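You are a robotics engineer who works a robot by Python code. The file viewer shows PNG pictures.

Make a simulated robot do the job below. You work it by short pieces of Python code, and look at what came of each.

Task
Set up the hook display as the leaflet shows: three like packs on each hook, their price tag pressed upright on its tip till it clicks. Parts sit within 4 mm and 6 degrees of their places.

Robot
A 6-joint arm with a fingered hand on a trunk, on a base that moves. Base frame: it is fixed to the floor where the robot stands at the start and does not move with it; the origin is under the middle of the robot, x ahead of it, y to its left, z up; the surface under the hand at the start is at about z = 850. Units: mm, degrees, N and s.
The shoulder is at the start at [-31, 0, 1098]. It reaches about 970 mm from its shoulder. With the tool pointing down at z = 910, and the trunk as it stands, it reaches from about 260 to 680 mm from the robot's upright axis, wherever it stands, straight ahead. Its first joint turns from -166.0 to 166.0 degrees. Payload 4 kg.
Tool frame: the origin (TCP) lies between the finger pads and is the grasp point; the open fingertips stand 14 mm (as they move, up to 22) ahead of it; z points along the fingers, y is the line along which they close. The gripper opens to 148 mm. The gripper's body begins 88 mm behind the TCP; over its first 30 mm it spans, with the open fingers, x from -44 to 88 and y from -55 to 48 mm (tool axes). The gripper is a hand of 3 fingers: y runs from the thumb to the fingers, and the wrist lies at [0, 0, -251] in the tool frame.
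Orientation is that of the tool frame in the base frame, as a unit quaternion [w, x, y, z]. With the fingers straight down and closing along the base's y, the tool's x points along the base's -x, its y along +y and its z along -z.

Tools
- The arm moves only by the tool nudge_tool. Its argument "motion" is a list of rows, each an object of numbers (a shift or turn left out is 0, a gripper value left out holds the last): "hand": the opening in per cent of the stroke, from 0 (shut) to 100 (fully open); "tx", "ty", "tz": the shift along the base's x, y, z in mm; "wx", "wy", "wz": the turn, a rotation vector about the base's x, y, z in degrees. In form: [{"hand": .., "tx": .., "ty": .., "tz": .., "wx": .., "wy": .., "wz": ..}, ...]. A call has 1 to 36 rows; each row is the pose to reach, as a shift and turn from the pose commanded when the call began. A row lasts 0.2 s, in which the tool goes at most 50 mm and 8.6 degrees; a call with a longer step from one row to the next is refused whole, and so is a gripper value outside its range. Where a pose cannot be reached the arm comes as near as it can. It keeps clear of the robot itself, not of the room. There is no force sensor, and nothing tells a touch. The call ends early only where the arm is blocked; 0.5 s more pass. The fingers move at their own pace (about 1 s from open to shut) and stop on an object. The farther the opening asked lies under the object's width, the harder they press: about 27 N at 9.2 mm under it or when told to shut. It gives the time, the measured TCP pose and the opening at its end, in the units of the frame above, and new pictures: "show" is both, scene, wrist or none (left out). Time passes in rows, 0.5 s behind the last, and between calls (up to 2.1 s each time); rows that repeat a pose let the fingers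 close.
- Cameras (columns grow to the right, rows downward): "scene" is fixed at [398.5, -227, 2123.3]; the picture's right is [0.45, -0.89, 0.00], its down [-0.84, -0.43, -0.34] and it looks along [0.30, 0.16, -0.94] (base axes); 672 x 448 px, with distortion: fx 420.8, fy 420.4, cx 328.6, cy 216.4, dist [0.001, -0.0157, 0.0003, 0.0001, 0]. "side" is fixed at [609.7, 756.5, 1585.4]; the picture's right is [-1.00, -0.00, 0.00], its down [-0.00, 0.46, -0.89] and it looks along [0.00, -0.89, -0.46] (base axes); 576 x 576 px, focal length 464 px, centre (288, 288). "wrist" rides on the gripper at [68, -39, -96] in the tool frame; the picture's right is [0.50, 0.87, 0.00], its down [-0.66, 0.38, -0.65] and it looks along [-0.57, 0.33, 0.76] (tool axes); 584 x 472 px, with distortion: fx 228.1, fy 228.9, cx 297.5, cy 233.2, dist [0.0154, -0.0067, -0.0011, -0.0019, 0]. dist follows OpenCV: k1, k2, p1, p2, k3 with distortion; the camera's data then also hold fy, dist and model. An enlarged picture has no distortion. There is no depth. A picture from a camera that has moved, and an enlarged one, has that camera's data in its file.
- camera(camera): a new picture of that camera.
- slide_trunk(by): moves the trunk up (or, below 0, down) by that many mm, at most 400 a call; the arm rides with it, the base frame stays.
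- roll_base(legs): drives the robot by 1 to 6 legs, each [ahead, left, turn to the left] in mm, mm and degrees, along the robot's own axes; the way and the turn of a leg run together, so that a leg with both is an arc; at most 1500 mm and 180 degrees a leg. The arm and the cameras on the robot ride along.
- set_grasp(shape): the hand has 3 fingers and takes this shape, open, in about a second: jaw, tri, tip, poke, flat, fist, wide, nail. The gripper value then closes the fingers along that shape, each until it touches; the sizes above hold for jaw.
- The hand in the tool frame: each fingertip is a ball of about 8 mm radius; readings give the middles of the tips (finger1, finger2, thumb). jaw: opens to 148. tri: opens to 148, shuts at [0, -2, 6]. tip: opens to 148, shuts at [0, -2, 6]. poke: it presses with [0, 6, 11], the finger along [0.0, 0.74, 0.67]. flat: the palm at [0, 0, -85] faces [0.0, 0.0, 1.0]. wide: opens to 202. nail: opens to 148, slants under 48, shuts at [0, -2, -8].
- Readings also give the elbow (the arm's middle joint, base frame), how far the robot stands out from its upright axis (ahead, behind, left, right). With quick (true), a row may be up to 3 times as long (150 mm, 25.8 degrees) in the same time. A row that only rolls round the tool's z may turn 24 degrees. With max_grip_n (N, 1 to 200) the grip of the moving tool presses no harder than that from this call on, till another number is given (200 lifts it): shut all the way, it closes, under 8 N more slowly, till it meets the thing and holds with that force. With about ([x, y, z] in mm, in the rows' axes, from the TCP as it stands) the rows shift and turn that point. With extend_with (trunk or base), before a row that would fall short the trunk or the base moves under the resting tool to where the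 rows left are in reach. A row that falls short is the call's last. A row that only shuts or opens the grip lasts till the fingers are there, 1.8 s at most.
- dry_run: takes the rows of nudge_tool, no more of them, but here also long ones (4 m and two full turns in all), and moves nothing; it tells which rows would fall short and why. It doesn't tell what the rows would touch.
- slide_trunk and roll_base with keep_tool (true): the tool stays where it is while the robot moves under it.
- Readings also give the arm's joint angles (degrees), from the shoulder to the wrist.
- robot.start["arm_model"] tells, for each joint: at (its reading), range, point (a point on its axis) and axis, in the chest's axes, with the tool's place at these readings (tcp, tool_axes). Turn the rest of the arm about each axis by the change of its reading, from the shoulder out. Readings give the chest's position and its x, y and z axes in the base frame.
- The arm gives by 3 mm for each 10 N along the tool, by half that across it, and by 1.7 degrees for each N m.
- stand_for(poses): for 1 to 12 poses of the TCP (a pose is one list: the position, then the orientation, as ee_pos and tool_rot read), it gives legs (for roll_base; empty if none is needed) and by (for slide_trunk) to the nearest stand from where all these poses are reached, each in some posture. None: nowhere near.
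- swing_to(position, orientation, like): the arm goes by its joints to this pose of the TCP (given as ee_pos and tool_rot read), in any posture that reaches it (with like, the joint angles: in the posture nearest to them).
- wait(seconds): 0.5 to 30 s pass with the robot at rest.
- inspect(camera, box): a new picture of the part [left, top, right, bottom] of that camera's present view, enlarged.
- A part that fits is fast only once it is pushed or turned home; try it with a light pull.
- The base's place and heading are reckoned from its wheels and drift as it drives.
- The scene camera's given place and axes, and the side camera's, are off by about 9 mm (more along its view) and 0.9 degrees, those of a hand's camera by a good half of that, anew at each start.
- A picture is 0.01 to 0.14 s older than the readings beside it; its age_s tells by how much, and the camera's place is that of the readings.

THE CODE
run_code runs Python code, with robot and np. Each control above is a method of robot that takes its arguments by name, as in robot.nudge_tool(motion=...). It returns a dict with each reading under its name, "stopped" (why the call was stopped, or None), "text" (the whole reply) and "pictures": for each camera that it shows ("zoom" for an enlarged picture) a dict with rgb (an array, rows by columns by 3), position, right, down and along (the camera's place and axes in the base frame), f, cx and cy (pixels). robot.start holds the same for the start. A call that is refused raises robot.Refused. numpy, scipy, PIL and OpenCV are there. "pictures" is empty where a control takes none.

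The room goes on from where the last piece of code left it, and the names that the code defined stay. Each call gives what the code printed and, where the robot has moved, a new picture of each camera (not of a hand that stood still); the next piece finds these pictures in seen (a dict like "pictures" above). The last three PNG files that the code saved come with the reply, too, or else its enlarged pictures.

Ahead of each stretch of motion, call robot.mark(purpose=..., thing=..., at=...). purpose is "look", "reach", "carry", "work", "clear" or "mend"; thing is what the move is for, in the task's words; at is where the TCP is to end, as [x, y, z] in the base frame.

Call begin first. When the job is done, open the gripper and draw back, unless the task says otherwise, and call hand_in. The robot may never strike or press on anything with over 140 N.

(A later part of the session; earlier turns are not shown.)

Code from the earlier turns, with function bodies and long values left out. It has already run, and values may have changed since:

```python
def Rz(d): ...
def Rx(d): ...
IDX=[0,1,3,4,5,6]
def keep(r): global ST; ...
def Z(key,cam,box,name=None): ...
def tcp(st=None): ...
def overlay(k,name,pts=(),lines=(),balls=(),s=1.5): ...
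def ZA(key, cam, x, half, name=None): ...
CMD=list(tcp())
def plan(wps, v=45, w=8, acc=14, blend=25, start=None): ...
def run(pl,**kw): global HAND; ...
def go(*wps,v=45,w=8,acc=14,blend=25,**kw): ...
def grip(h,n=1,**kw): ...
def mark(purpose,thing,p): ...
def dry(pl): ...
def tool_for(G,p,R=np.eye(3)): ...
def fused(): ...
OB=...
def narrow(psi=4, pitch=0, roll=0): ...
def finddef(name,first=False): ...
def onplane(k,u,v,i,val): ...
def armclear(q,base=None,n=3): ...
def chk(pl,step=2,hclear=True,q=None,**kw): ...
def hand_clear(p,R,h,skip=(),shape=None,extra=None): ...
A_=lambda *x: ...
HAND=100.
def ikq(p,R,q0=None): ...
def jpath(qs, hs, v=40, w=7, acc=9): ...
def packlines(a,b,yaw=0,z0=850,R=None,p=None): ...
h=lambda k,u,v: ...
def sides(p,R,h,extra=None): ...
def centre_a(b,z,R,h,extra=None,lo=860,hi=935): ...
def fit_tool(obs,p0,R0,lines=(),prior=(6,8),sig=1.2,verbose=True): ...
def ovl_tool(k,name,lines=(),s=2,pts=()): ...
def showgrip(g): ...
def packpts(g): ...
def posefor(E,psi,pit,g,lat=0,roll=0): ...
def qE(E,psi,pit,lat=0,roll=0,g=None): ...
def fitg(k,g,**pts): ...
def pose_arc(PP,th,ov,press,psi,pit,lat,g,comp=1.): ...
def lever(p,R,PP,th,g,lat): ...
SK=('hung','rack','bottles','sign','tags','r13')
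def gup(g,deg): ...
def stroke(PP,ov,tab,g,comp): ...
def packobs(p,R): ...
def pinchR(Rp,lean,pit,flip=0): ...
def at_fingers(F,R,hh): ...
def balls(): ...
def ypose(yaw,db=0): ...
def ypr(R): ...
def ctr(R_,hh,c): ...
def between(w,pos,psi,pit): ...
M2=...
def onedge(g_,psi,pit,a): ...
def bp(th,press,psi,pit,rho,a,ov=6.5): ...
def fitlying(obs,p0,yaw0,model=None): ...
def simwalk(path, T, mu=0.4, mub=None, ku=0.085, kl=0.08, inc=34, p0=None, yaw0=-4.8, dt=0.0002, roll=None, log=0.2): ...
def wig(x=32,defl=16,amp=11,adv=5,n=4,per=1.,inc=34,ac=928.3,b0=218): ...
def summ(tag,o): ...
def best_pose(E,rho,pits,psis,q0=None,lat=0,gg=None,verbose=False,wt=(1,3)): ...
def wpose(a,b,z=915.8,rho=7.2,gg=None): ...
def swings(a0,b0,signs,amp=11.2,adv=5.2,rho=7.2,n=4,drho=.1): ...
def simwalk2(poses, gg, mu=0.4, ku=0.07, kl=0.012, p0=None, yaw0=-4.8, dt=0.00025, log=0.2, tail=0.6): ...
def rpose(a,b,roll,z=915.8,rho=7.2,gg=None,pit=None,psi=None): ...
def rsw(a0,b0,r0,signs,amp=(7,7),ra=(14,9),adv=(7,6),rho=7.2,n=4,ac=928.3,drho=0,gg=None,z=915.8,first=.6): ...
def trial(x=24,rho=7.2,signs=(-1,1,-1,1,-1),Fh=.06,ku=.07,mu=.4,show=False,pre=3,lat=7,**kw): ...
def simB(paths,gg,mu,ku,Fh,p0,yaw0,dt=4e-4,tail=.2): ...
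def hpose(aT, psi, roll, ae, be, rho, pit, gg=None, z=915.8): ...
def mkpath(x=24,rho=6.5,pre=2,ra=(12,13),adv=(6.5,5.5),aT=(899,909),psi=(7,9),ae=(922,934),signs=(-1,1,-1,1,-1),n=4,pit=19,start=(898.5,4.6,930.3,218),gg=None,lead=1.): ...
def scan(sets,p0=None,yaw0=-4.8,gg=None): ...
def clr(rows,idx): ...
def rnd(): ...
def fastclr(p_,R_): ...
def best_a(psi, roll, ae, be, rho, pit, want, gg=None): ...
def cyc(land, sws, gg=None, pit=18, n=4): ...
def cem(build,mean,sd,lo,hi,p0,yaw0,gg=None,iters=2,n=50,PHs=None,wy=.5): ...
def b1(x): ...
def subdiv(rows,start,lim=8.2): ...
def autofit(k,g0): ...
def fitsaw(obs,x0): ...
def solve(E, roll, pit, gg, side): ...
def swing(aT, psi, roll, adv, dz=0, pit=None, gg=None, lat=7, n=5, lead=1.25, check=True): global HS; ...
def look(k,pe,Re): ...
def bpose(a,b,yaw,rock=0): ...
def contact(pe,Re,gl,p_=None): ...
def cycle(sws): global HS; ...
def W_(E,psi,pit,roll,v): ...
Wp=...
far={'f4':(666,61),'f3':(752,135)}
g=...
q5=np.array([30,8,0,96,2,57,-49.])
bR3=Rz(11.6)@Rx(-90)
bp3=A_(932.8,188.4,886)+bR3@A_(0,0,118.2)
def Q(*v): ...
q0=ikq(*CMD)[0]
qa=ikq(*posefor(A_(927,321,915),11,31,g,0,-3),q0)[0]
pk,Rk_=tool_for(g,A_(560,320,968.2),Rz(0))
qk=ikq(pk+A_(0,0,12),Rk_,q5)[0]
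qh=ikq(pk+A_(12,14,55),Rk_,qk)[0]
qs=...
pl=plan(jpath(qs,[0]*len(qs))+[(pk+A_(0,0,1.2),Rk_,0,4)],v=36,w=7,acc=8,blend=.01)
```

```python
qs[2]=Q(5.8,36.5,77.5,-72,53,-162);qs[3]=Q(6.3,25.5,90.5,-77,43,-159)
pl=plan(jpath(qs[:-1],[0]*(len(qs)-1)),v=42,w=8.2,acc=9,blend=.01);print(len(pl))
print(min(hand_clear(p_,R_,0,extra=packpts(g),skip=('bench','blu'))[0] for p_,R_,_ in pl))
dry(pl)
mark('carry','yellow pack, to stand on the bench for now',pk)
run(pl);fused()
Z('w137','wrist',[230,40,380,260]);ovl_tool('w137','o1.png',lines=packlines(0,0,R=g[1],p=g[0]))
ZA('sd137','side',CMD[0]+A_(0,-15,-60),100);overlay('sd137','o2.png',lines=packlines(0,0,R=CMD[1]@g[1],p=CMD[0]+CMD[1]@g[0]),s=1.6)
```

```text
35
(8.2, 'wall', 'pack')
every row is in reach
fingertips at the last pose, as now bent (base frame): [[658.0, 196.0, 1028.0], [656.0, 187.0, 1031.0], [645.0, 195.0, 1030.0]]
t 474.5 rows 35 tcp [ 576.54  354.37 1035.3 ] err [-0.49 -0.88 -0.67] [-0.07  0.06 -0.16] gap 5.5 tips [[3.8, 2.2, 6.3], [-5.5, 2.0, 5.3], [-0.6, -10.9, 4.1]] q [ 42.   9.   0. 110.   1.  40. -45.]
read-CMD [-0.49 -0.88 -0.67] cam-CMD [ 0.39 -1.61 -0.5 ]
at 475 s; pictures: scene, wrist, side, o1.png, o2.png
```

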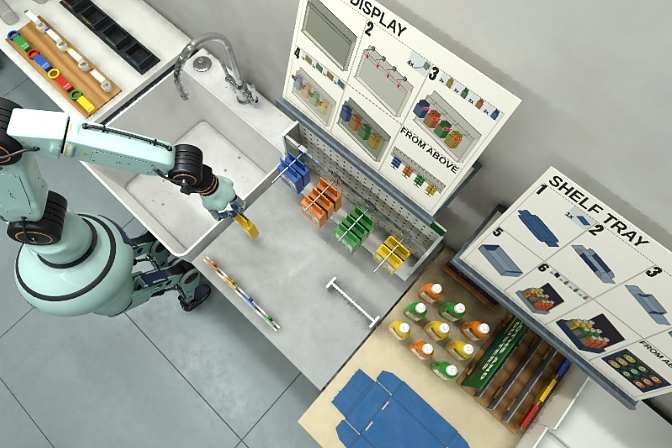

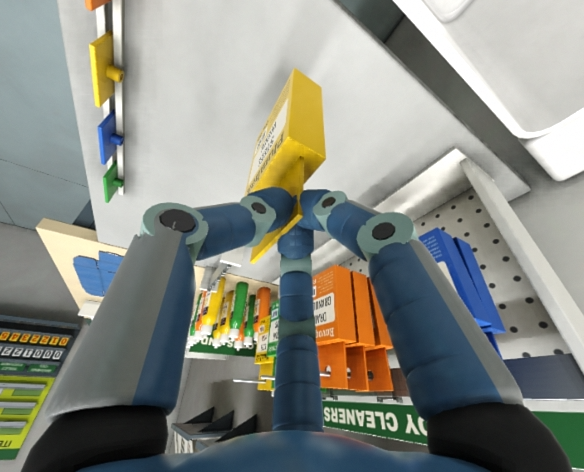

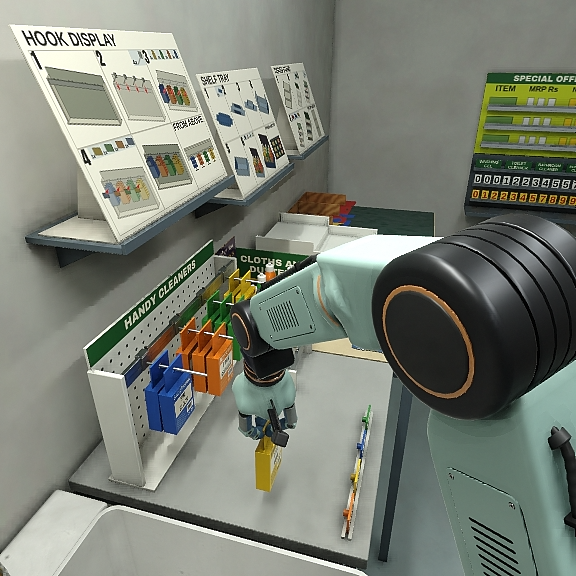

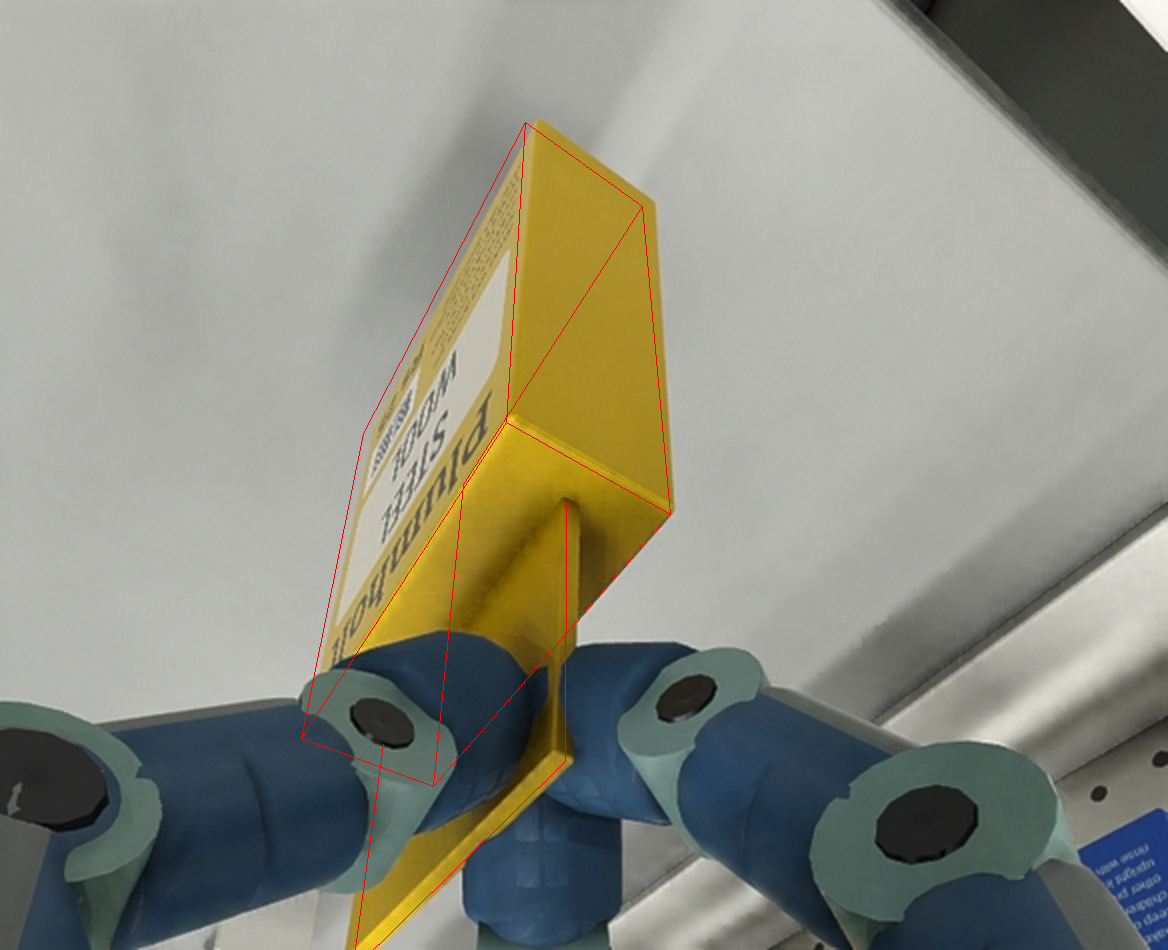

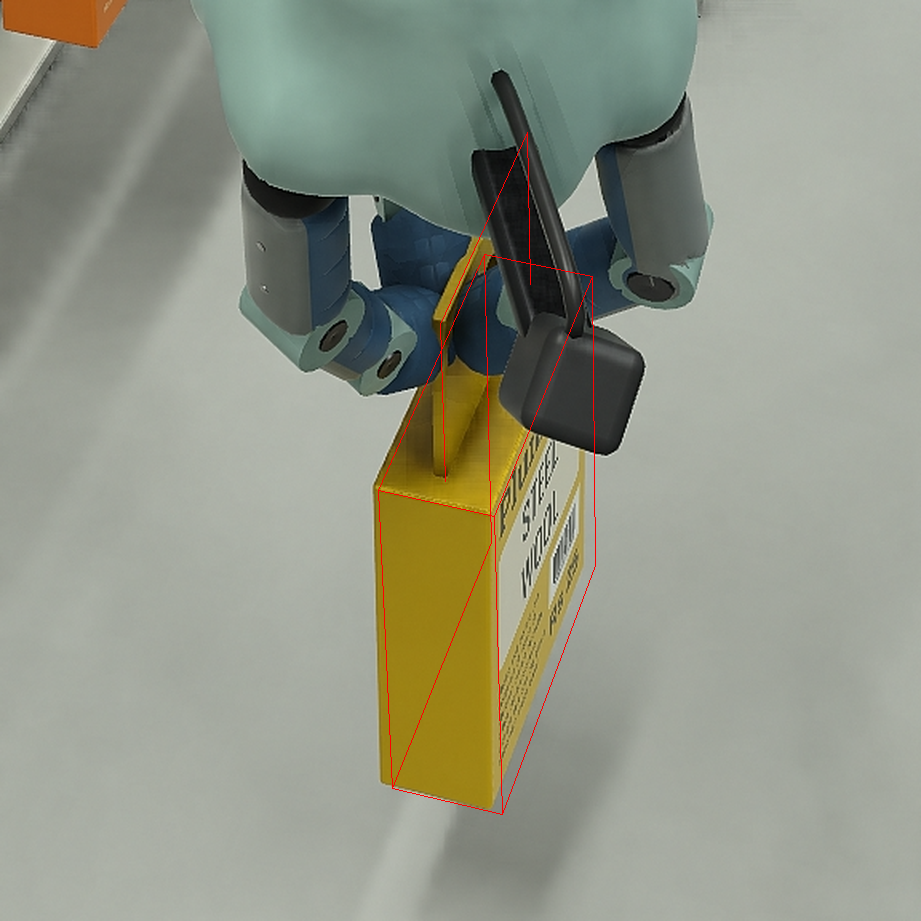

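```python
Z('w137t','wrist',[70,0,150,130]);Z('w137u','wrist',[70,100,150,215])
g=fit_tool([(nm,*h('w137',*uv)) for nm,uv in dict(LFL=(538,119),LBL=(655,201),BFL=(511,415),BBL=(676,509),tabL=(569,498),TL=(565,762)).items()],*g,prior=(.7,3));showgrip(g)
pk,Rk_=tool_for(g,A_(560,320,968.2),Rz(0))
go((pk+A_(1,1,14),Rk_,0,16),(pk+A_(0,0,1.0),Rk_,0,4),acc=7,blend=6)
mark('clear','yellow pack',pk+A_(0,10,45))
grip(9,n=1);grip(15,n=1)
Z('w138','wrist',[200,40,400,280]);overlay('w138','o1.png',lines=packlines(560,320,0),s=2)
ZA('sd138','side',A_(560,320,920),90);overlay('sd138','o2.png',lines=packlines(560,320,0),s=1.6)
```

```text
in hand [-16.8  -7.6  16.5] dx [ 0.8 -0.  -0.1 -0.9  0.6 -0.3] rms 0.94 sd [0.3 0.4 0.6 0.3 0.2 0.7]
axis in hand: up(+x) 13.8 deg, to thumb 5.7 deg; roll -1.2 nip in pack [ 3.5 19.2  7.4] far low edge [-23.6 -21.  139.1] far top edge [ 46.2 -17.7 122.2]
t 476.4 rows 8 tcp [565.62 339.37 980.3 ] err [ 0.2  -1.19 -1.54] [ 0.17 -0.27  0.09] gap 5.5 tips [[3.8, 2.2, 6.3], [-5.5, 2.0, 5.3], [-0.6, -10.9, 4.1]] q [ 43.  14.   0. 114.   1.  32. -46.]
t 477.4 rows 1 tcp [565.42 339.73 980.8 ] err [ 0.   -0.83 -1.04] [ 0.17 -0.27  0.09] gap 12.8 tips [[7.0, 3.3, 4.8], [-9.0, 3.3, 4.6], [0.5, -14.4, 4.0]] q [ 43.  14.   0. 114.   1.  32. -46.]
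t 478.2 rows 1 tcp [565.04 340.77 981.2 ] err [-0.38  0.2  -0.64] [ 0.17 -0.27  0.09] gap 22.4 tips [[15.2, 8.9, 6.8], [-15.7, 8.6, 6.1], [0.9, -19.6, 6.6]] q [ 43.  14.   0. 114.   1.  32. -46.]
at 478 s; pictures: scene, wrist, side, o1.png, o2.png
```

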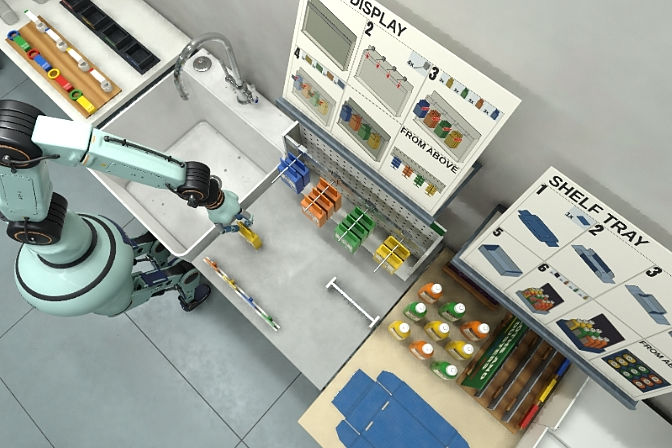

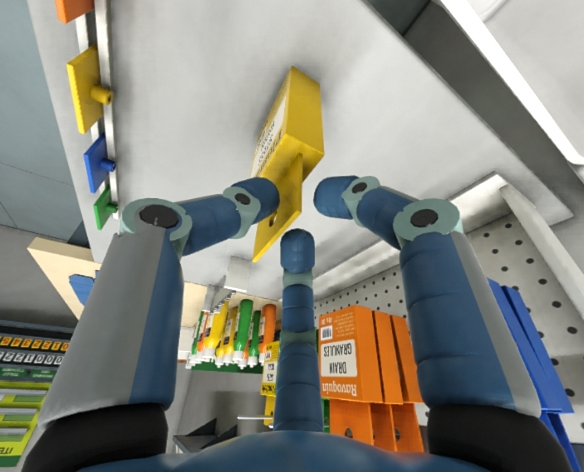

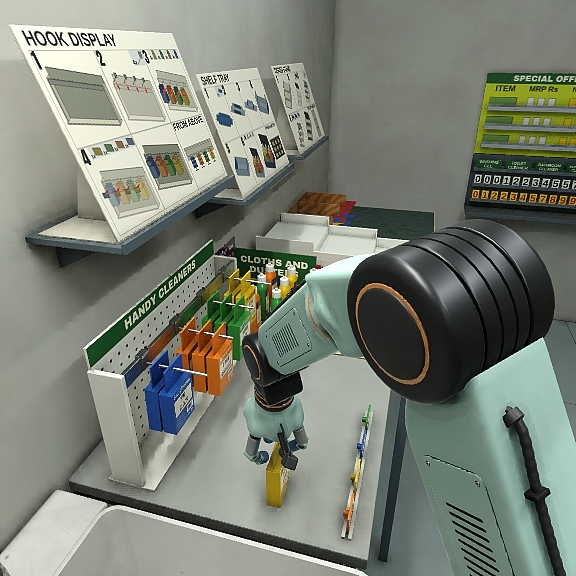

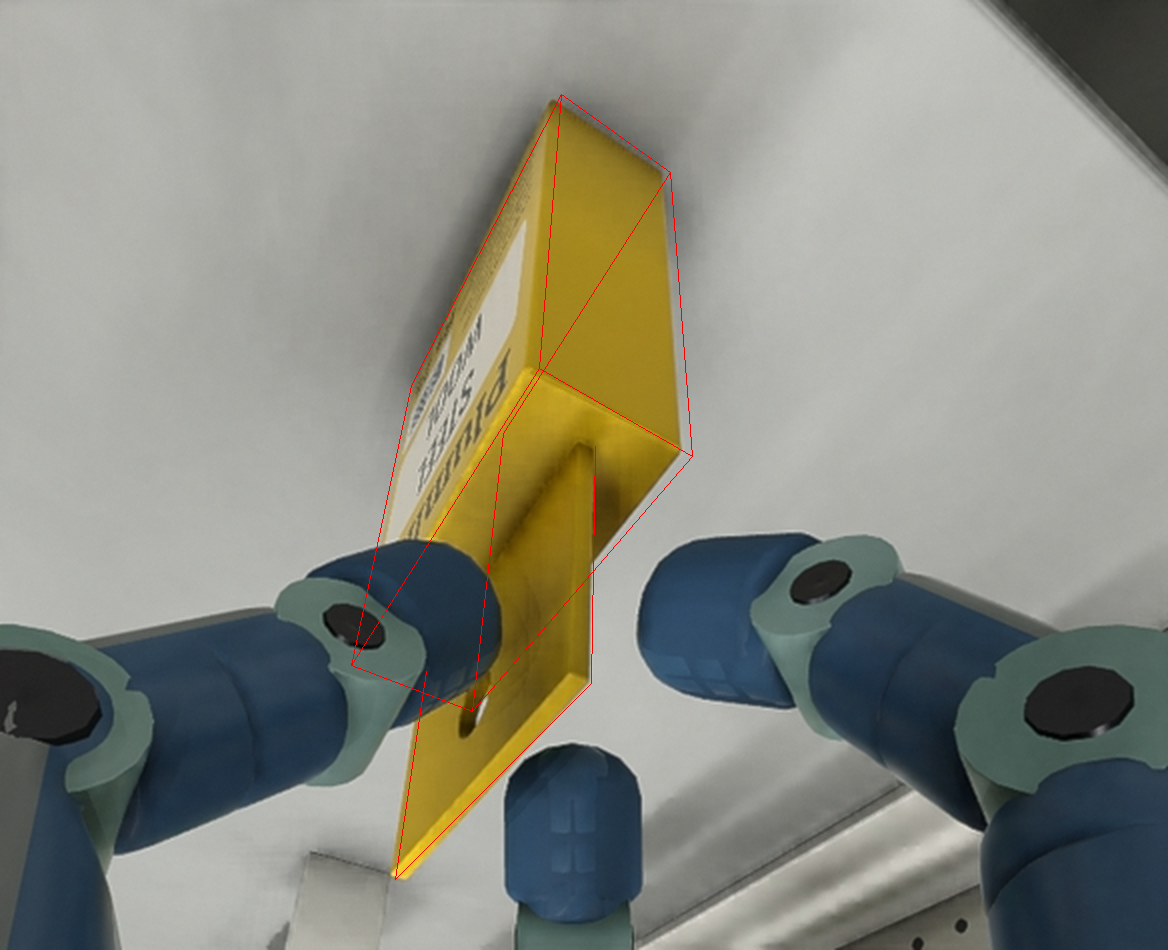

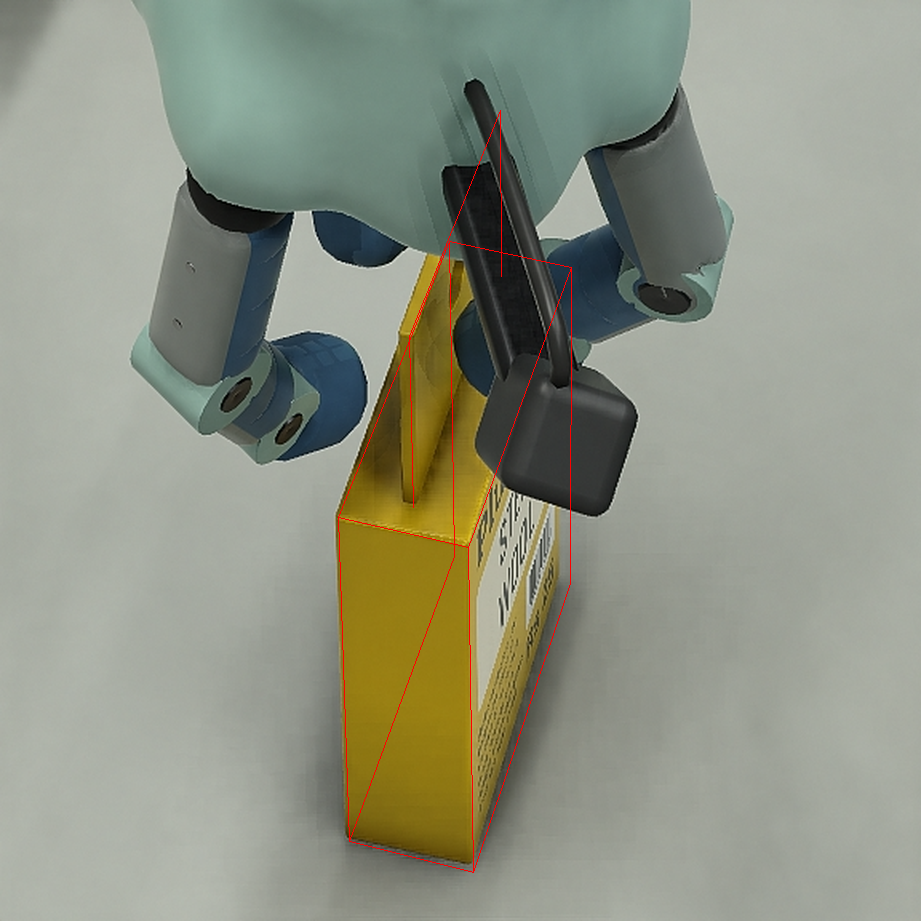

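```python
Z('w138t','wrist',[45,0,135,125]);Z('w138u','wrist',[60,110,140,240])
OB['yel']=packobs(A_(559.5,319.5,968.2),Rz(1))
q0=ikq(*CMD)[0];qa=ikq(CMD[0]+A_(3,10,40),CMD[1],q0)[0];qn=Q(6,58,56,-90,68,-145)
qe=[];hh=[]
for b_,z_,psi,pit,h_ in [(408,975,22,20,5),(372,960,12,12,4),(340,950,6,8,4),(316,945,2.8,6,4)]:
    R_=narrow(psi,pit);a_=centre_a(b_,z_,R_,h_)[0] if b_<390 else 893;qe.append(ikq(A_(a_,b_,z_),R_,qn)[0]);print(a_)
qs=[q0,qa,Q(31,7,112,-3,35,-64),Q(16,12,108,-35,27,-98),Q(9,28,96,-80,36,-130)]+qe;print(np.round(qs))
hs=[15,15,12,9,6,5,4,4,4]
pl=plan(jpath(qs,hs),v=42,w=8.2,acc=8,blend=.01);print(len(pl));chk(pl,2,skip=('bench',))
```

```text
893
909.75
909.5
907.0
[[  43.   14.    0.  113.    1.   32.  -45.]
 [  42.   10.    0.  112.    0.   38.  -44.]
 [  31.    7.    0.  112.   -3.   35.  -64.]
 [  16.   12.    0.  108.  -35.   27.  -98.]
 [   9.   28.    0.   96.  -80.   36. -130.]
 [   6.   47.    0.   80.  -95.   56. -138.]
 [   6.   60.    0.   60.  -92.   67. -143.]
 [   8.   69.    0.   45.  -90.   73. -148.]
 [  10.   75.    0.   34.  -90.   75. -152.]]
36
0 [566. 342. 988.] [ 43  13 113   0  33 -45] 0.0 [(152.5, 'hung', 'wrist'), (196.7, 'bracket', 'fore')] [(1.8, 'yel', 'thumb'), (6.9, 'yel', 'f2')]
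2 [ 569.  351. 1023.] [ 42  10 112   0  38 -44] 0.0 [(171.2, 'bracket', 'wrist'), (176.8, 'hung', 'wrist')] [(23.2, 'yel', 'thumb'), (30.1, 'yel', 'f1')]
4 [ 599.  378. 1036.] [ 38   8 112  -1  37 -51] 0.0 [(170.9, 'bracket', 'wrist'), (190.4, 'hung', 'wrist')] [(46.0, 'yel', 'thumb'), (53.7, 'hung', 'f2')]
6 [ 631.  410. 1039.] [ 32   7 112  -2  35 -62] 0.0 [(182.6, 'bracket', 'wrist'), (195.8, 'hung', 'wrist')] [(46.1, 'hung', 'f2'), (73.8, 'hung', 'palm')]
8 [ 656.  433. 1040.] [ 28   7 112  -6  33 -71] 0.0 [(196.7, 'hung', 'wrist'), (198.5, 'bracket', 'wrist')] [(71.7, 'hung', 'f2'), (72.9, 'hung', 'thumb')]
10 [ 680.  446. 1040.] [ 24   8 111 -12  31 -78] 0.0 [(188.5, 'tap', 'wrist'), (199.3, 'hung', 'wrist')] [(68.0, 'hung', 'thumb'), (74.8, 'hung', 'palm')]
12 [ 702.  454. 1041.] [ 21   9 110 -19  29 -85] 0.0 [(163.5, 'tap', 'wrist'), (202.3, 'shelf', 'wrist')] [(64.9, 'hung', 'thumb'), (92.3, 'hung', 'palm')]
14 [ 724.  461. 1042.] [ 18  11 109 -27  28 -92] 0.0 [(140.7, 'tap', 'wrist'), (207.0, 'shelf', 'wrist')] [(73.4, 'hung', 'thumb'), (90.6, 'post', 'thumb')]
16 [ 744.  465. 1042.] [ 16  12 108 -36  27 -98] 0.0 [(120.4, 'tap', 'wrist'), (212.9, 'shelf', 'wrist')] [(75.4, 'post', 'thumb'), (83.7, 'hung', 'thumb')]
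18 [ 760.  464. 1040.] [  14   14  106  -44   27 -105] 0.0 [(102.8, 'tap', 'wrist'), (217.2, 'hung', 'wrist')] [(65.9, 'post', 'thumb'), (75.6, 'hung', 'cam')]
20 [ 776.  459. 1037.] [  13   17  105  -53   29 -112] 0.0 [(86.4, 'tap', 'wrist'), (218.5, 'hung', 'wrist')] [(59.0, 'post', 'thumb'), (67.9, 'post', 'f1')]
22 [ 794.  451. 1033.] [  12   20  102  -62   30 -119] 0.0 [(71.5, 'tap', 'wrist'), (211.5, 'post', 'wrist')] [(50.4, 'post', 'f1'), (52.0, 'post', 'thumb')]
24 [ 815.  443. 1027.] [  10   23  100  -72   33 -125] 0.0 [(57.8, 'tap', 'wrist'), (200.5, 'wall', 'wrist')] [(37.1, 'post', 'f1'), (46.9, 'post', 'thumb')]
26 [ 844.  437. 1014.] [   9   29   95  -81   37 -131] 0.0 [(47.9, 'tap', 'wrist'), (173.6, 'wall', 'wrist')] [(30.5, 'post', 'f1'), (39.2, 'panel', 'f1')]
28 [874. 425. 994.] [   7   38   88  -90   46 -135] 0.0 [(33.0, 'tap', 'fore'), (138.3, 'wall', 'wrist')] [(19.1, 'post', 'f1'), (21.1, 'panel', 'f1')]
30 [899. 396. 968.] [   6   51   74  -94   60 -140] 0.0 [(23.3, 'tap', 'fore'), (88.1, 'wall', 'wrist')] [(8.6, 'post', 'f1'), (10.0, 'panel', 'f1')]
32 [911. 355. 954.] [   7   65   52  -91   71 -145] 0.0 [(10.9, 'tap', 'wrist'), (39.0, 'wall', 'wrist')] [(1.8, 'wall', 'thumb'), (2.4, 'panel', 'f1')]
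34 [908. 321. 946.] [   9   74   37  -90   75 -151] 0.0 [(22.3, 'wall', 'wrist'), (27.0, 'tap', 'fore')] [(0.9, 'wall', 'thumb'), (1.5, 'panel', 'f2')]
35 [907. 316. 945.] [  10   75   34  -90   75 -152] 0.0 [(20.8, 'wall', 'wrist'), (31.0, 'tap', 'fore')] [(1.1, 'wall', 'thumb'), (1.3, 'panel', 'f2')]
at 478 s; pictures: 992_zoom.png, 993_zoom.png
```

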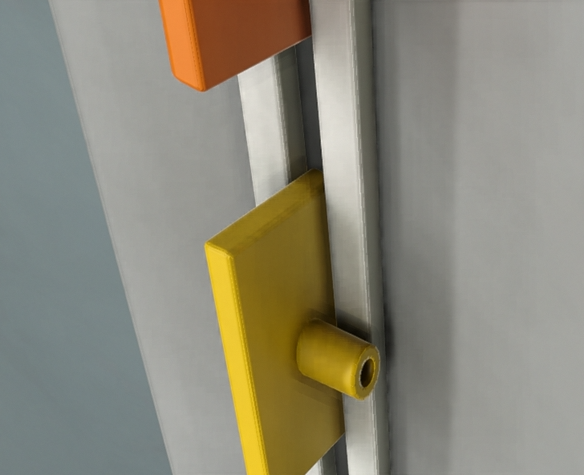

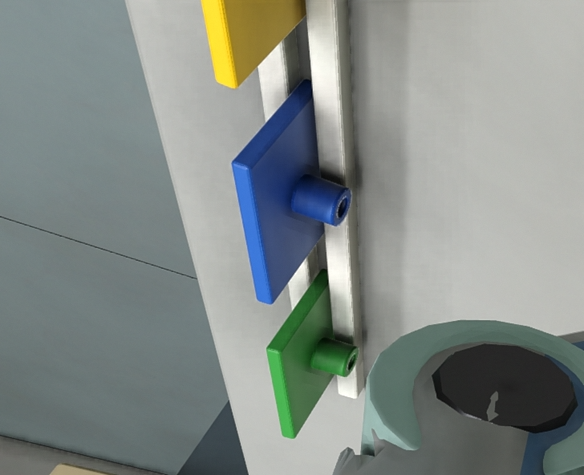

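```python
qa=ikq(CMD[0]+A_(-1.5,7,40),CMD[1],q0)[0];qe=[]
for b_,z_,psi,pit,h_ in [(408,978,23,21,5),(372,966,14,14,4),(340,954,7.5,9.5,4),(316,945,2.8,6,4)]:
    R_=narrow(psi,pit);a_=centre_a(b_,z_,R_,h_)[0]-.5 if b_<390 else 893;qe.append(ikq(A_(a_,b_,z_),R_,qn)[0])
qs=[q0,qa,Q(31,7,112,-3,35,-64),Q(16,12,108,-35,27,-98),Q(9,28,96,-80,36,-130)]+qe
pl=plan(jpath(qs,hs),v=42,w=8.2,acc=8,blend=.01);pl=[(p_,R_,15. if i<6 else 4.) for i,(p_,R_,_) in enumerate(pl)];print(len(pl));chk(pl[:2]+pl[-7:],1,skip=('bench',),q=q0) if False else None
q=q0;mc=[]
for p_,R_,h_ in pl: q,e=ikq(p_,R_,q);mc.append((armclear(q,n=1)[0][0],hand_clear(p_,R_,h_,skip=('bench',))[0][0]))
print(mc[:3],mc[-8:])
mark('reach','blue pack',A_(906,314,904))
run(pl[-36:] if len(pl)<=36 else pl);fused()
Z('w139','wrist',[225,130,365,330]);overlay('w139','o1.png',lines=packlines(0,0,R=bR3,p=bp3),s=2)
```

```text
36
[(152.7, 2.2), (162.3, 6.8), (171.9, 25.0)] [(35.0, 19.7), (27.9, 14.9), (26.9, 8.5), (30.3, 4.5), (18.5, 1.4), (22.8, 1.2), (23.4, 1.1), (21.2, 0.8)]
t 485.9 rows 36 tcp [905.72 315.52 942.2 ] err [-0.84 -0.46 -2.72] [-0.01 -0.35  0.04] gap 5.7 tips [[8.9, 5.2, 6.1], [-8.9, 5.2, 6.2], [0.1, -11.1, 6.4]] q [  10.   75.    0.   35.  -90.   75. -152.]
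read-CMD [-0.84 -0.46 -2.72] cam-CMD [-0.38 -1.83 -2.88]
at 486 s; pictures: scene, wrist, side, o1.png
```

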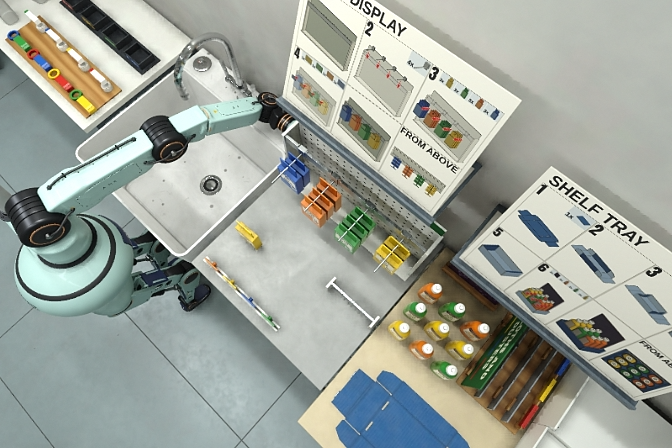

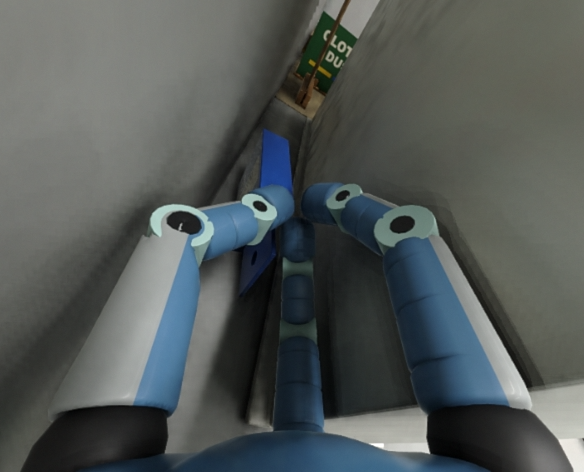

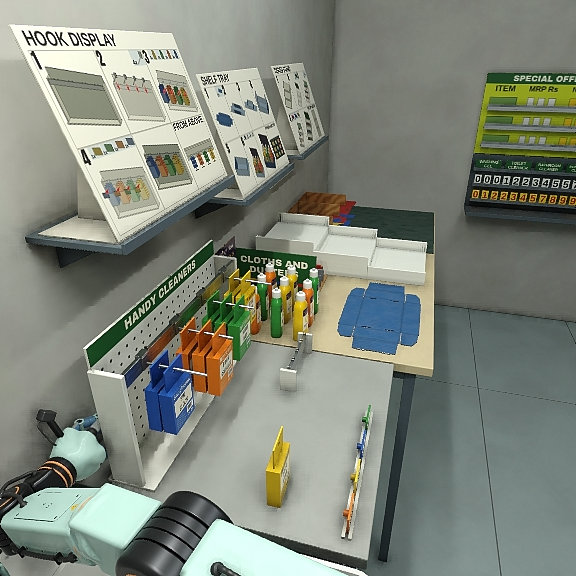

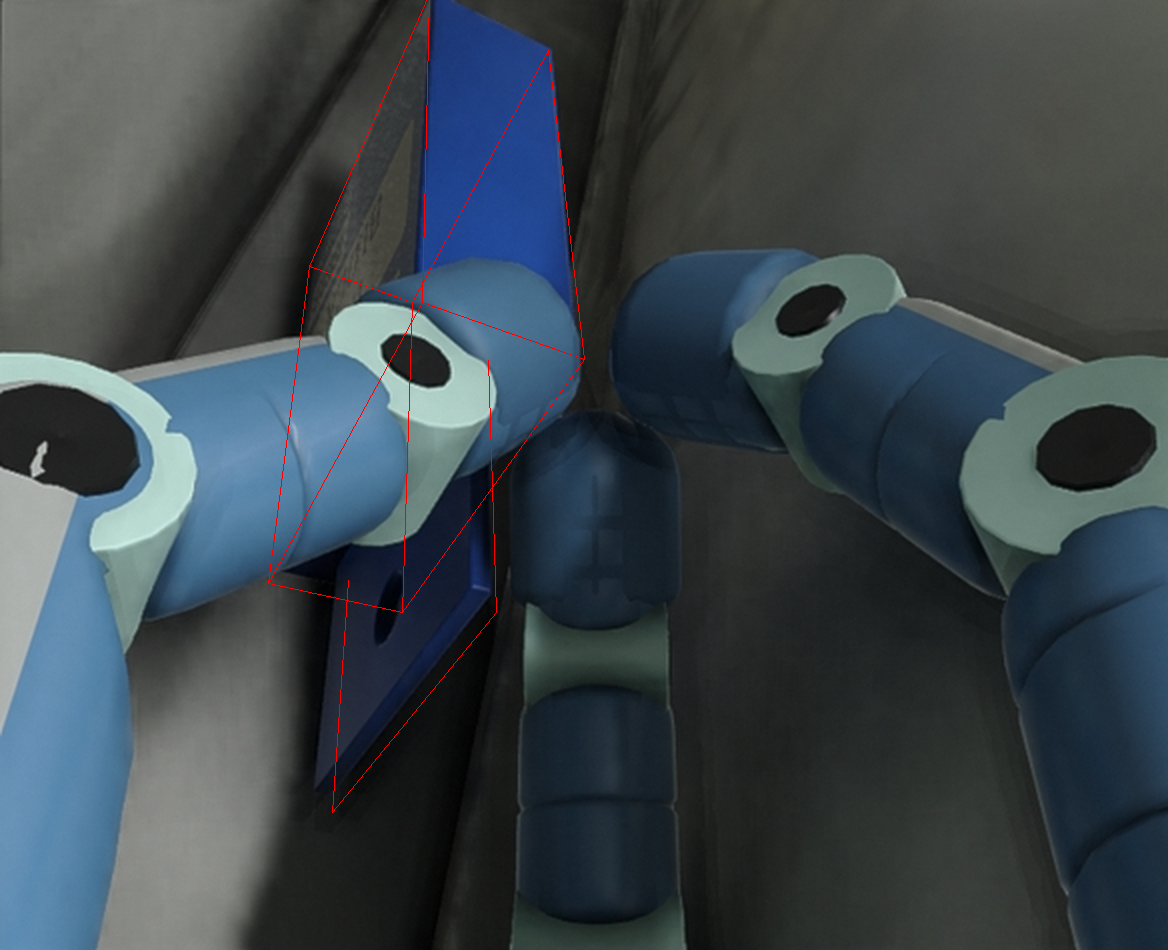

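```python
import inspect as _i
print(CMD, HAND)
print(bp3, bR3)
for nm in ['fitlying','narrow','centre_a','grip','mark','overlay','plan','run','go','jpath','chk','Q','h']:
    try:
        print(finddef(nm))
    except Exception as e:
        print(nm,'ERR',e)
```

```text
[array([906.56, 315.97, 944.92]), array([[ 0.01, -1.  ,  0.05],
       [-0.1 , -0.05, -0.99],
       [ 0.99, -0.  , -0.1 ]])] 4.0
[909.03 304.19 886.  ] [[ 0.98 -0.   -0.2 ]
 [ 0.2   0.    0.98]
 [ 0.   -1.    0.  ]]
[('code288', "def fitlying(obs,p0,yaw0,model=None):\n    model=model or M2\n    def f(x):\n        R=Rz(x[2])@Rx(-90);p=A_(x[0],x[1],886+x[3]);r=[[x[3]/.7]]\n        for k,nm,u,v in obs:\n            kk,uu,vv=h(k,u,v);r.append((proj(cor(P[kk]),B(p+R@A_(*model[nm])))[0]-[uu+.5,vv+.5])/1.5)\n        return np.concatenate(r)\n    s=least_squares(f,[p0[0],p0[1],yaw0,0],loss='soft_l1');x=s.x;R=Rz(x[2])@Rx(-90);p=A_(x[0],x[1],886)\n    print('lying',np.round(x,1),'rms',round(np.sqrt(np.mean(s.fun**2))*1.5,2),'sd',np.round(np.sqrt(np.diag(np.linalg.inv(s.jac.T@s.jac))),2),'tab end',np.round(p+R@A_(0,0,15.6),1),'far',np.round(p+R@A_(0,0,-118.2),1))\n    return p,R")]
[('code194', 'def narrow(psi=4,pitch=0,roll=0):\n    # hand points along -b, yawed psi toward the wall, pitched down; thumb toward wall, camera on top\n    R0=frame([0,-1,0],[-1,0,0])\n    return Rz(psi)@Rx(pitch)@R0@Rz(roll)')]
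[('code215', 'def centre_a(b,z,R,h,extra=None,lo=860,hi=935):\n    aa=np.arange(lo,hi,.25);c=np.array([sides(A_(a,b,z),R,h,extra) for a in aa]);i=np.argmax(c.min(1));return aa[i],c[i]')]
[('code26', 'def grip(h,n=1,**kw): return run([(CMD[0].copy(),CMD[1].copy(),float(h))]*n,**kw)')]
[('code26', 'def mark(purpose,thing,p): robot.mark(purpose=purpose,thing=thing,at=[round(float(x),1) for x in B(p)])')]
[('code25', "def overlay(k,name,pts=(),lines=(),balls=(),s=1.5):\n    q=cor(P[k]);im=Image.fromarray(q['rgb']);im=im.resize((int(im.width*s),int(im.height*s)),Image.LANCZOS);d=ImageDraw.Draw(im)\n    for x in pts:\n        u,v=proj(q,B(x))[0]*s;d.line([u-6,v,u+6,v],fill='magenta');d.line([u,v-6,u,v+6],fill='magenta')\n    for L in lines: d.line([tuple(x) for x in proj(q,B(np.array(L)))*s],fill='red')\n    for c,r in balls: d.line([tuple(x) for x in sphere_outline(q,c,r)*s],fill='cyan')\n    im.save(name);return im")]
[('code26', 'def plan(wps,v=45,w=8,acc=14,blend=25,start=None):\n    # wps: list of (p,R or None,hand or None[,speed]) in table frame; returns list of (p,R,hand)\n    p0,R0=start or CMD;Ps=[np.array(p0,float)];Rs=[R0];Hs=[HAND];Vs=[]\n    for x in wps:\n        Ps.append(np.array(x[0],float));Rs.append(Rs[-1] if len(x)<2 or x[1] is None else x[1]);Hs.append(Hs[-1] if len(x)<3 or x[2] is None else x[2]);Vs.append(x[3] if len(x)>3 else v)\n    L=[max(np.linalg.norm(Ps[i+1]-Ps[i]),np.degrees(Rot.from_matrix(Rs[i+1]@Rs[i].T).magnitude())*Vs[i]/w,.01) for i in range(len(Vs))]\n    S=np.r_[0,np.cumsum(L)];Ps=np.array(Ps);sl=Slerp(S,Rot.from_matrix(Rs))\n    def pos(s):\n        p=np.array([np.interp(s,S,Ps[:,k]) for k in range(3)])\n        for i in range(1,len(S)-1):\n            h=min(blend,L[i-1]*.45,L[i]*.45)\n            if abs(s-S[i])<h:\n                dd=(Ps[i+1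]-Ps[i])/L[i]-(Ps[i]-Ps[i-1])/L[i-1];p=p+dd*(h-abs(s-S[i]))**2/(4*h)\n        return p\n    g=np.linspace(0,S[-1],1500);ds=g[1];vm=np.array(Vs,float)[np.clip(np.searchsorted(S,g)-1,0,len(Vs)-1)]\n    vm[0]=min(vm[0],acc*.3);vm[-1]=min(vm[-1],acc*.2)\n    for i in range(1,len(g)): vm[i]=min(vm[i],np.sqrt(vm[i-1]**2+2*acc*ds))\n    for i in range(len(g)-2,-1,-1): vm[i]=min(vm[i],np.sqrt(vm[i+1]**2+2*acc*ds))\n    t=np.r_[0,np.cumsum(ds/((vm[1:]+vm[:-1])/2))];n=max(1,int(np.ceil(t[-1]-1e-6)))\n    ss=np.interp(np.arange(1,n+1)*t[-1]/n,t,g);ss[-1]=S[-1]\n    return [(pos(s),sl(min(s,S[-1])).as_matrix(),float(np.interp(s,S,Hs))) for s in ss]')]
[('code26', "def run(pl,**kw):\n    global HAND\n    for i in range(0,len(pl),36):\n        c=pl[i:i+36];r=keep(robot.nudge_tool(motion=torows(c),**kw))\n        CMD[0],CMD[1]=c[-1][0].copy(),c[-1][1].copy();HAND=c[-1][2]\n        p,R=tcp()\n        print('t',r['clock'],'rows',len(c),'tcp',p,'err',p-CMD[0],np.degrees(Rot.from_matrix(R@CMD[1].T).as_rotvec()),'gap',r['finger_gap'],'tips',r['fingertips'],'q',np.round(r['joint angles']))\n        if r['stopped']:\n            print('STOPPED',r['text']);CMD[0],CMD[1]=p,R;raise RuntimeError('stopped')\n    return r")]
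[('code26', 'def go(*wps,v=45,w=8,acc=14,blend=25,**kw): return run(plan(wps,v,w,acc,blend),**kw)')]
[('code209', 'def jpath(qs,hs,v=40,w=7,acc=9):\n    # smooth path through joint-space waypoints -> list of waypoints for plan()\n    from scipy.interpolate import PchipInterpolator\n    qs=np.array(qs,float);d=np.r_[0,np.cumsum(np.linalg.norm(np.diff(qs,axis=0),axis=1))];f=PchipInterpolator(d,qs);s=np.linspace(0,d[-1],60)[1:]\n    return [(*fkT(f(x)),float(np.interp(x,d,hs))) for x in s]')]
[('code202', "def chk(pl,step=2,hclear=True,q=None,**kw):\n    q=np.array(ST['joint angles'],float) if q is None else q\n    for i,(p,R,h) in enumerate(pl):\n        q,e=ik(p,R,CP,cRT,q)\n        if i%step==0 or i==len(pl)-1: print(i,np.round(p),np.round(q[IDX]).astype(int),round(e,1),armclear(q,n=2),hand_clear(p,R,h,**kw)[:2])\n    return q")]
[('code335', 'def Q(*v): return np.array([v[0],v[1],0,*v[2:]],float)')]
[]
at 486 s; pictures: none, as the robot has not moved
```

```python
print(M2)
obs=[('w139','e3',490,590),('w139','e4',472,585),('w139','e2',313,789),('w139','e1',324,792),('w139','f3',550,49),('w139','ho',389,608)]
bp4,bR4=fitlying(obs,bp3,11.6)
im=overlay('w139','o.png',lines=packlines(0,0,0,R=bR4,p=bp4),s=2)
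```

```text
{'e1': (-1.5, 29.6, 15.6), 'e2': (1.5, 29.6, 15.6), 'e3': (-1.5, -29.6, 15.6), 'e4': (1.5, -29.6, 15.6), 'r2': (-1.5, -29.6, -28.3), 'r3': (1.5, -29.6, -28.3), 'b3': (-12.7, -35.7, -28.3), 'b4': (12.7, -35.7, -28.3), 'f3': (-12.7, -35.7, -118), 'f4': (12.7, -35.7, -118), 'b5': (12.7, 35.7, -28.3), 'ho': (-1.5, 0, 0), 'f5': (12.7, 35.7, -118)}
lying [911.5 301.2  10.3  -0.4] rms 2.47 sd [0.33 0.54 0.31 0.64] tab end [908.7 316.5 886. ] far [932.7 184.9 886. ]
at 486 s; pictures: o.png
```

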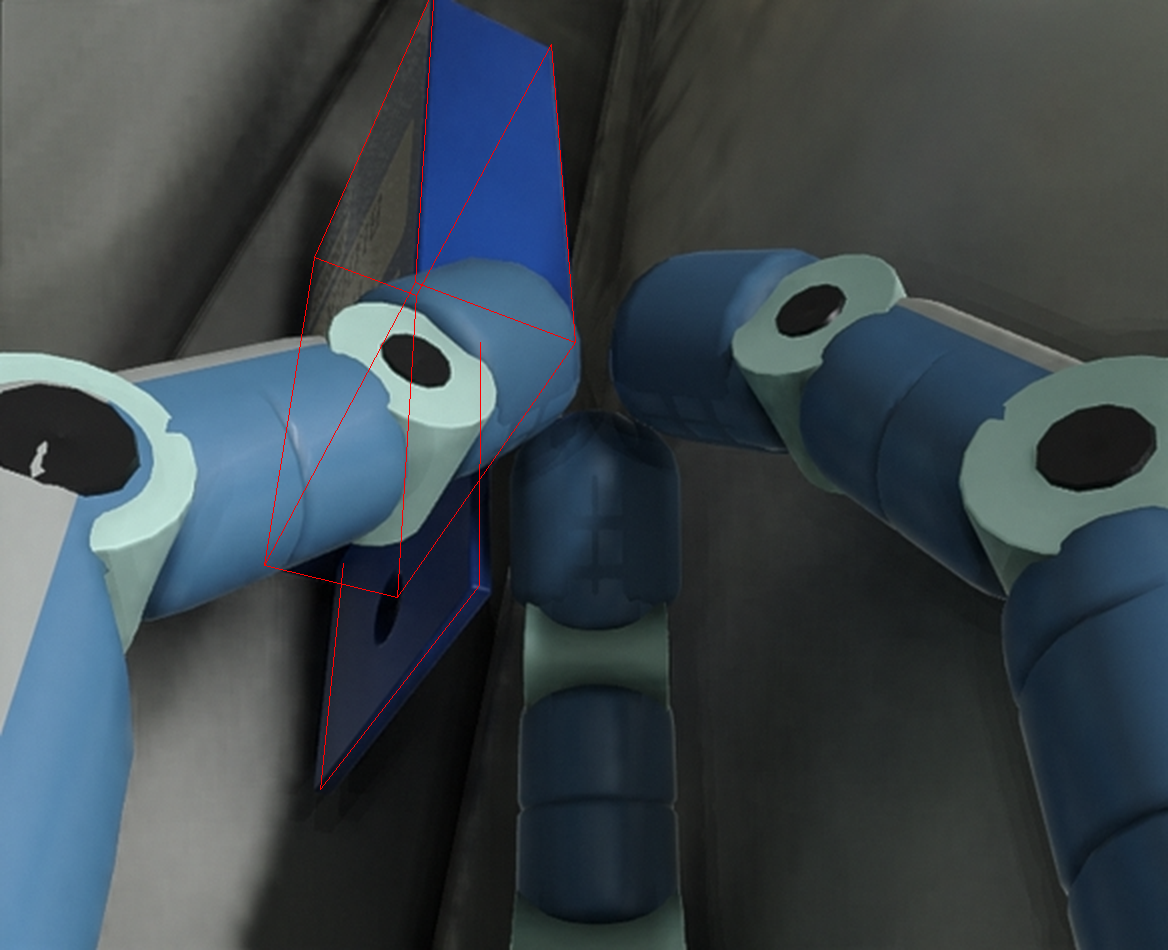

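```python
M3=dict(M2);M3['hw']=(1.5,0,0)
obs=[('w139','e3',490,590),('w139','e4',472,585),('w139','e2',313,789),('w139','e1',324,792),('w139','f3',550,49),('w139','hw',389,608)]
bp4,bR4=fitlying(obs,bp3,11.6,M3)
pts=[bp4+bR4@A_(*M3[k]) for k in ['e1','e2','e3','e4','hw','f3','f4','b4','b5','b3']]
im=overlay('w139','o.png',pts=pts,s=4)
im.crop((500,900,1200,1700)).save('o1.png')
im.crop((500,0,1300,800)).save('o2.png')
print(tcp(), balls())
```

```text
lying [911.2 301.1  10.4  -0.4] rms 1.19 sd [0.29 0.53 0.32 0.64] tab end [908.3 316.5 886. ] far [932.5 184.9 886. ]
(array([905.72, 315.52, 942.2 ]), array([[-0.  , -1.  ,  0.05],
       [-0.1 , -0.05, -0.99],
       [ 0.99, -0.01, -0.1 ]])) [(array([900.82, 308.27, 950.39]), 8), (array([900.85, 310.03, 932.67]), 8), (array([917.13, 309.7 , 941.7 ]), 8)]
at 486 s; pictures: o1.png, o2.png
```

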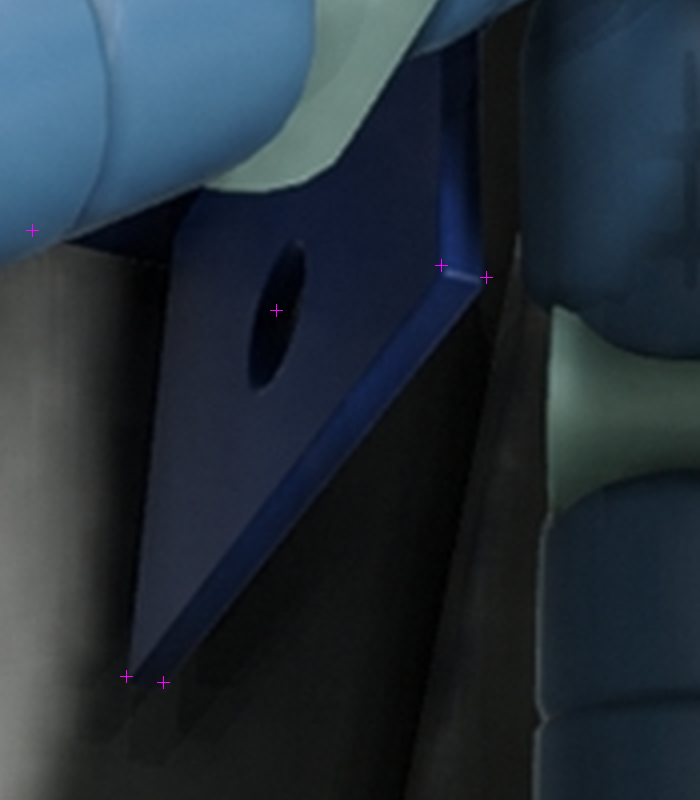

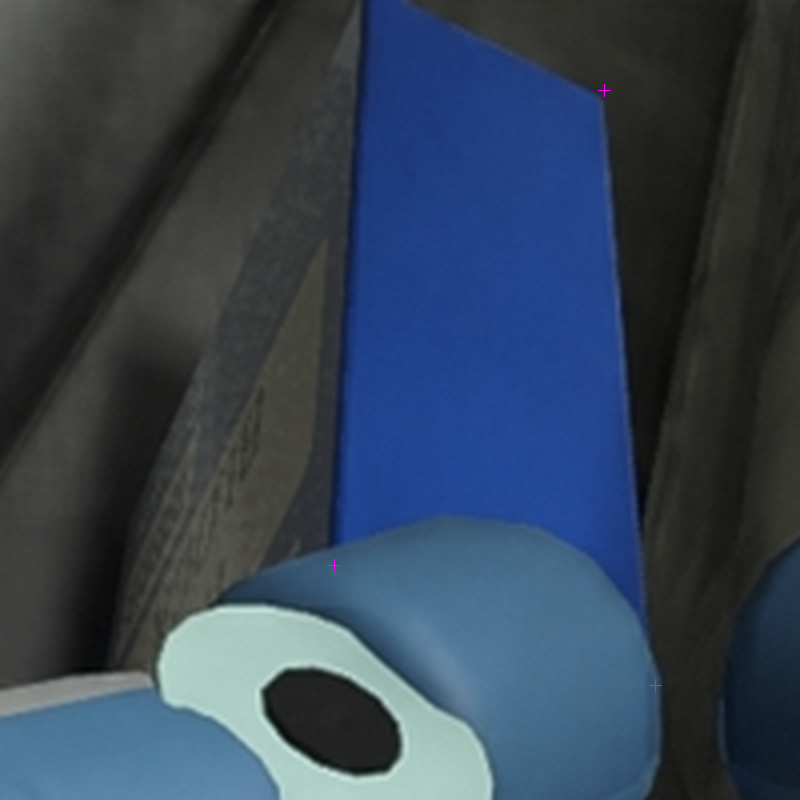

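```python
print(finddef('sides')); print(finddef('hand_clear')); print(SK); print({k:v for k,v in OB.items()})
q0=np.array(ST['joint angles'],float)
for psi in [2.8,4,5.5,7]:
  for hh in [11,13]:
    R=narrow(psi,5.5)
    a,cc=centre_a(310.5,904.5,R,hh)
    qq,e=ikq(A_(906.5,310.5,904.5),R,q0)[:2]
    print(psi,hh,a,cc,sides(A_(906.3,310.5,904.5),R,hh),np.round(qq),e)
```

```text
[('code215', "def sides(p,R,h,extra=None):\n    S=handpts2(h)\n    if extra is not None: S=np.r_[S,extra]\n    X=p+S[:,:3]@R.T\n    return (OB['wall'](X)-S[:,3]).min(),(np.minimum(OB['post'](X),OB['panel'](X))-S[:,3]).min()")]
[('code202', 'def hand_clear(p,R,h,skip=(),shape=None,extra=None):\n    S=handpts2(h,shape)\n    if extra is not None: S=np.r_[S,extra]\n    X=p+S[:,:3]@R.T;o=[]\n    for k,f in OB.items():\n        if k in skip: continue\n        d=f(X)-S[:,3]\n        for j in np.unique(S[:,4]):\n            m=S[:,4]==j;o.append((round(float(d[m].min()),1),k,NM[int(j)]))\n    return sorted(o)')]
('hung', 'rack', 'bottles', 'sign', 'tags', 'r13')
{'wall': <function <lambda> at 0x7fedf0b72a20>, 'panel': <function <lambda> at 0x7fedf0d822a0>, 'post': <function <lambda> at 0x7fedf0d81620>, 'shelf': <function <lambda> at 0x7fedf0d81080>, 'bracket': <function bracket at 0x7fedf0d825c0>, 'bench': <function <lambda> at 0x7fedf0d81bc0>, 'ledge': <function <lambda> at 0x7fedf0d81c60>, 'hung': <function <lambda> at 0x7fedf0d818a0>, 'rim': <function <lambda> at 0x7fedf0d81b20>, 'tap': <function tapd at 0x7fedf0d9ea20>, 'rack': <function <lambda> at 0x7fedf0d837e0>, 'bottles': <function <lambda> at 0x7fedf0d81da0>, 'sign': <function <lambda> at 0x7fedf0d82c00>, 'tags': <function <lambda> at 0x7fedf0d820c0>, 'r13': <function <lambda> at 0x7fedf0d83ba0>, 'plate': <function <lambda> at 0x7fedf0d816c0>,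 'blu': <function packobs.<locals>.f at 0x7fedf0c2c900>, 'yel': <function packobs.<locals>.f at 0x7fedf0bf6fc0>}
2.8 11 906.5 [ 0.03 -0.11] (np.float64(0.22647614188974785), np.float64(-0.3069403093766141)) [  10.   83.    0.   24.  -90.   75. -154.] 5.252877090669884e-13
2.8 13 906.5 [-0.45 -0.35] (np.float64(-0.25474865508135736), np.float64(-0.5495062951487171)) [  10.   83.    0.   24.  -90.   75. -154.] 5.252877090669884e-13
4 11 907.5 [-0.09  0.02] (np.float64(1.106432298452205), np.float64(-1.1809358840943105)) [  10.   81.    0.   30.  -91.   74. -151.] 2.1477519497571706e-10
4 13 907.25 [-0.32 -0.47] (np.float64(0.6258059390370363), np.float64(-1.4240387465545155)) [  10.   81.    0.   30.  -91.   74. -151.] 2.1477519497571706e-10
5.5 11 908.5 [ 0.03 -0.06] (np.float64(2.2333445444777453), np.float64(-2.2571750962219994)) [  10.   78.    0.   35.  -93.   72. -148.] 5.729983368355899e-12
5.5 13 908.5 [-0.45 -0.3 ] (np.float64(1.7537626561045272), np.float64(-2.5007990788116103)) [  10.   78.    0.   35.  -93.   72. -148.] 5.729983368355899e-12
7 11 909.75 [-0.06  0.14] (np.float64(3.3894983849056644), np.float64(-3.3146650670601048)) [  11.   76.    0.   40.  -95.   71. -145.] 6.715962539317195e-11
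7 13 909.5 [-0.29 -0.36] (np.float64(2.9112896490448747), np.float64(-3.558643202070698)) [  11.   76.    0.   40.  -95.   71. -145.] 6.715962539317195e-11
at 486 s; pictures: none, as the robot has not moved
```

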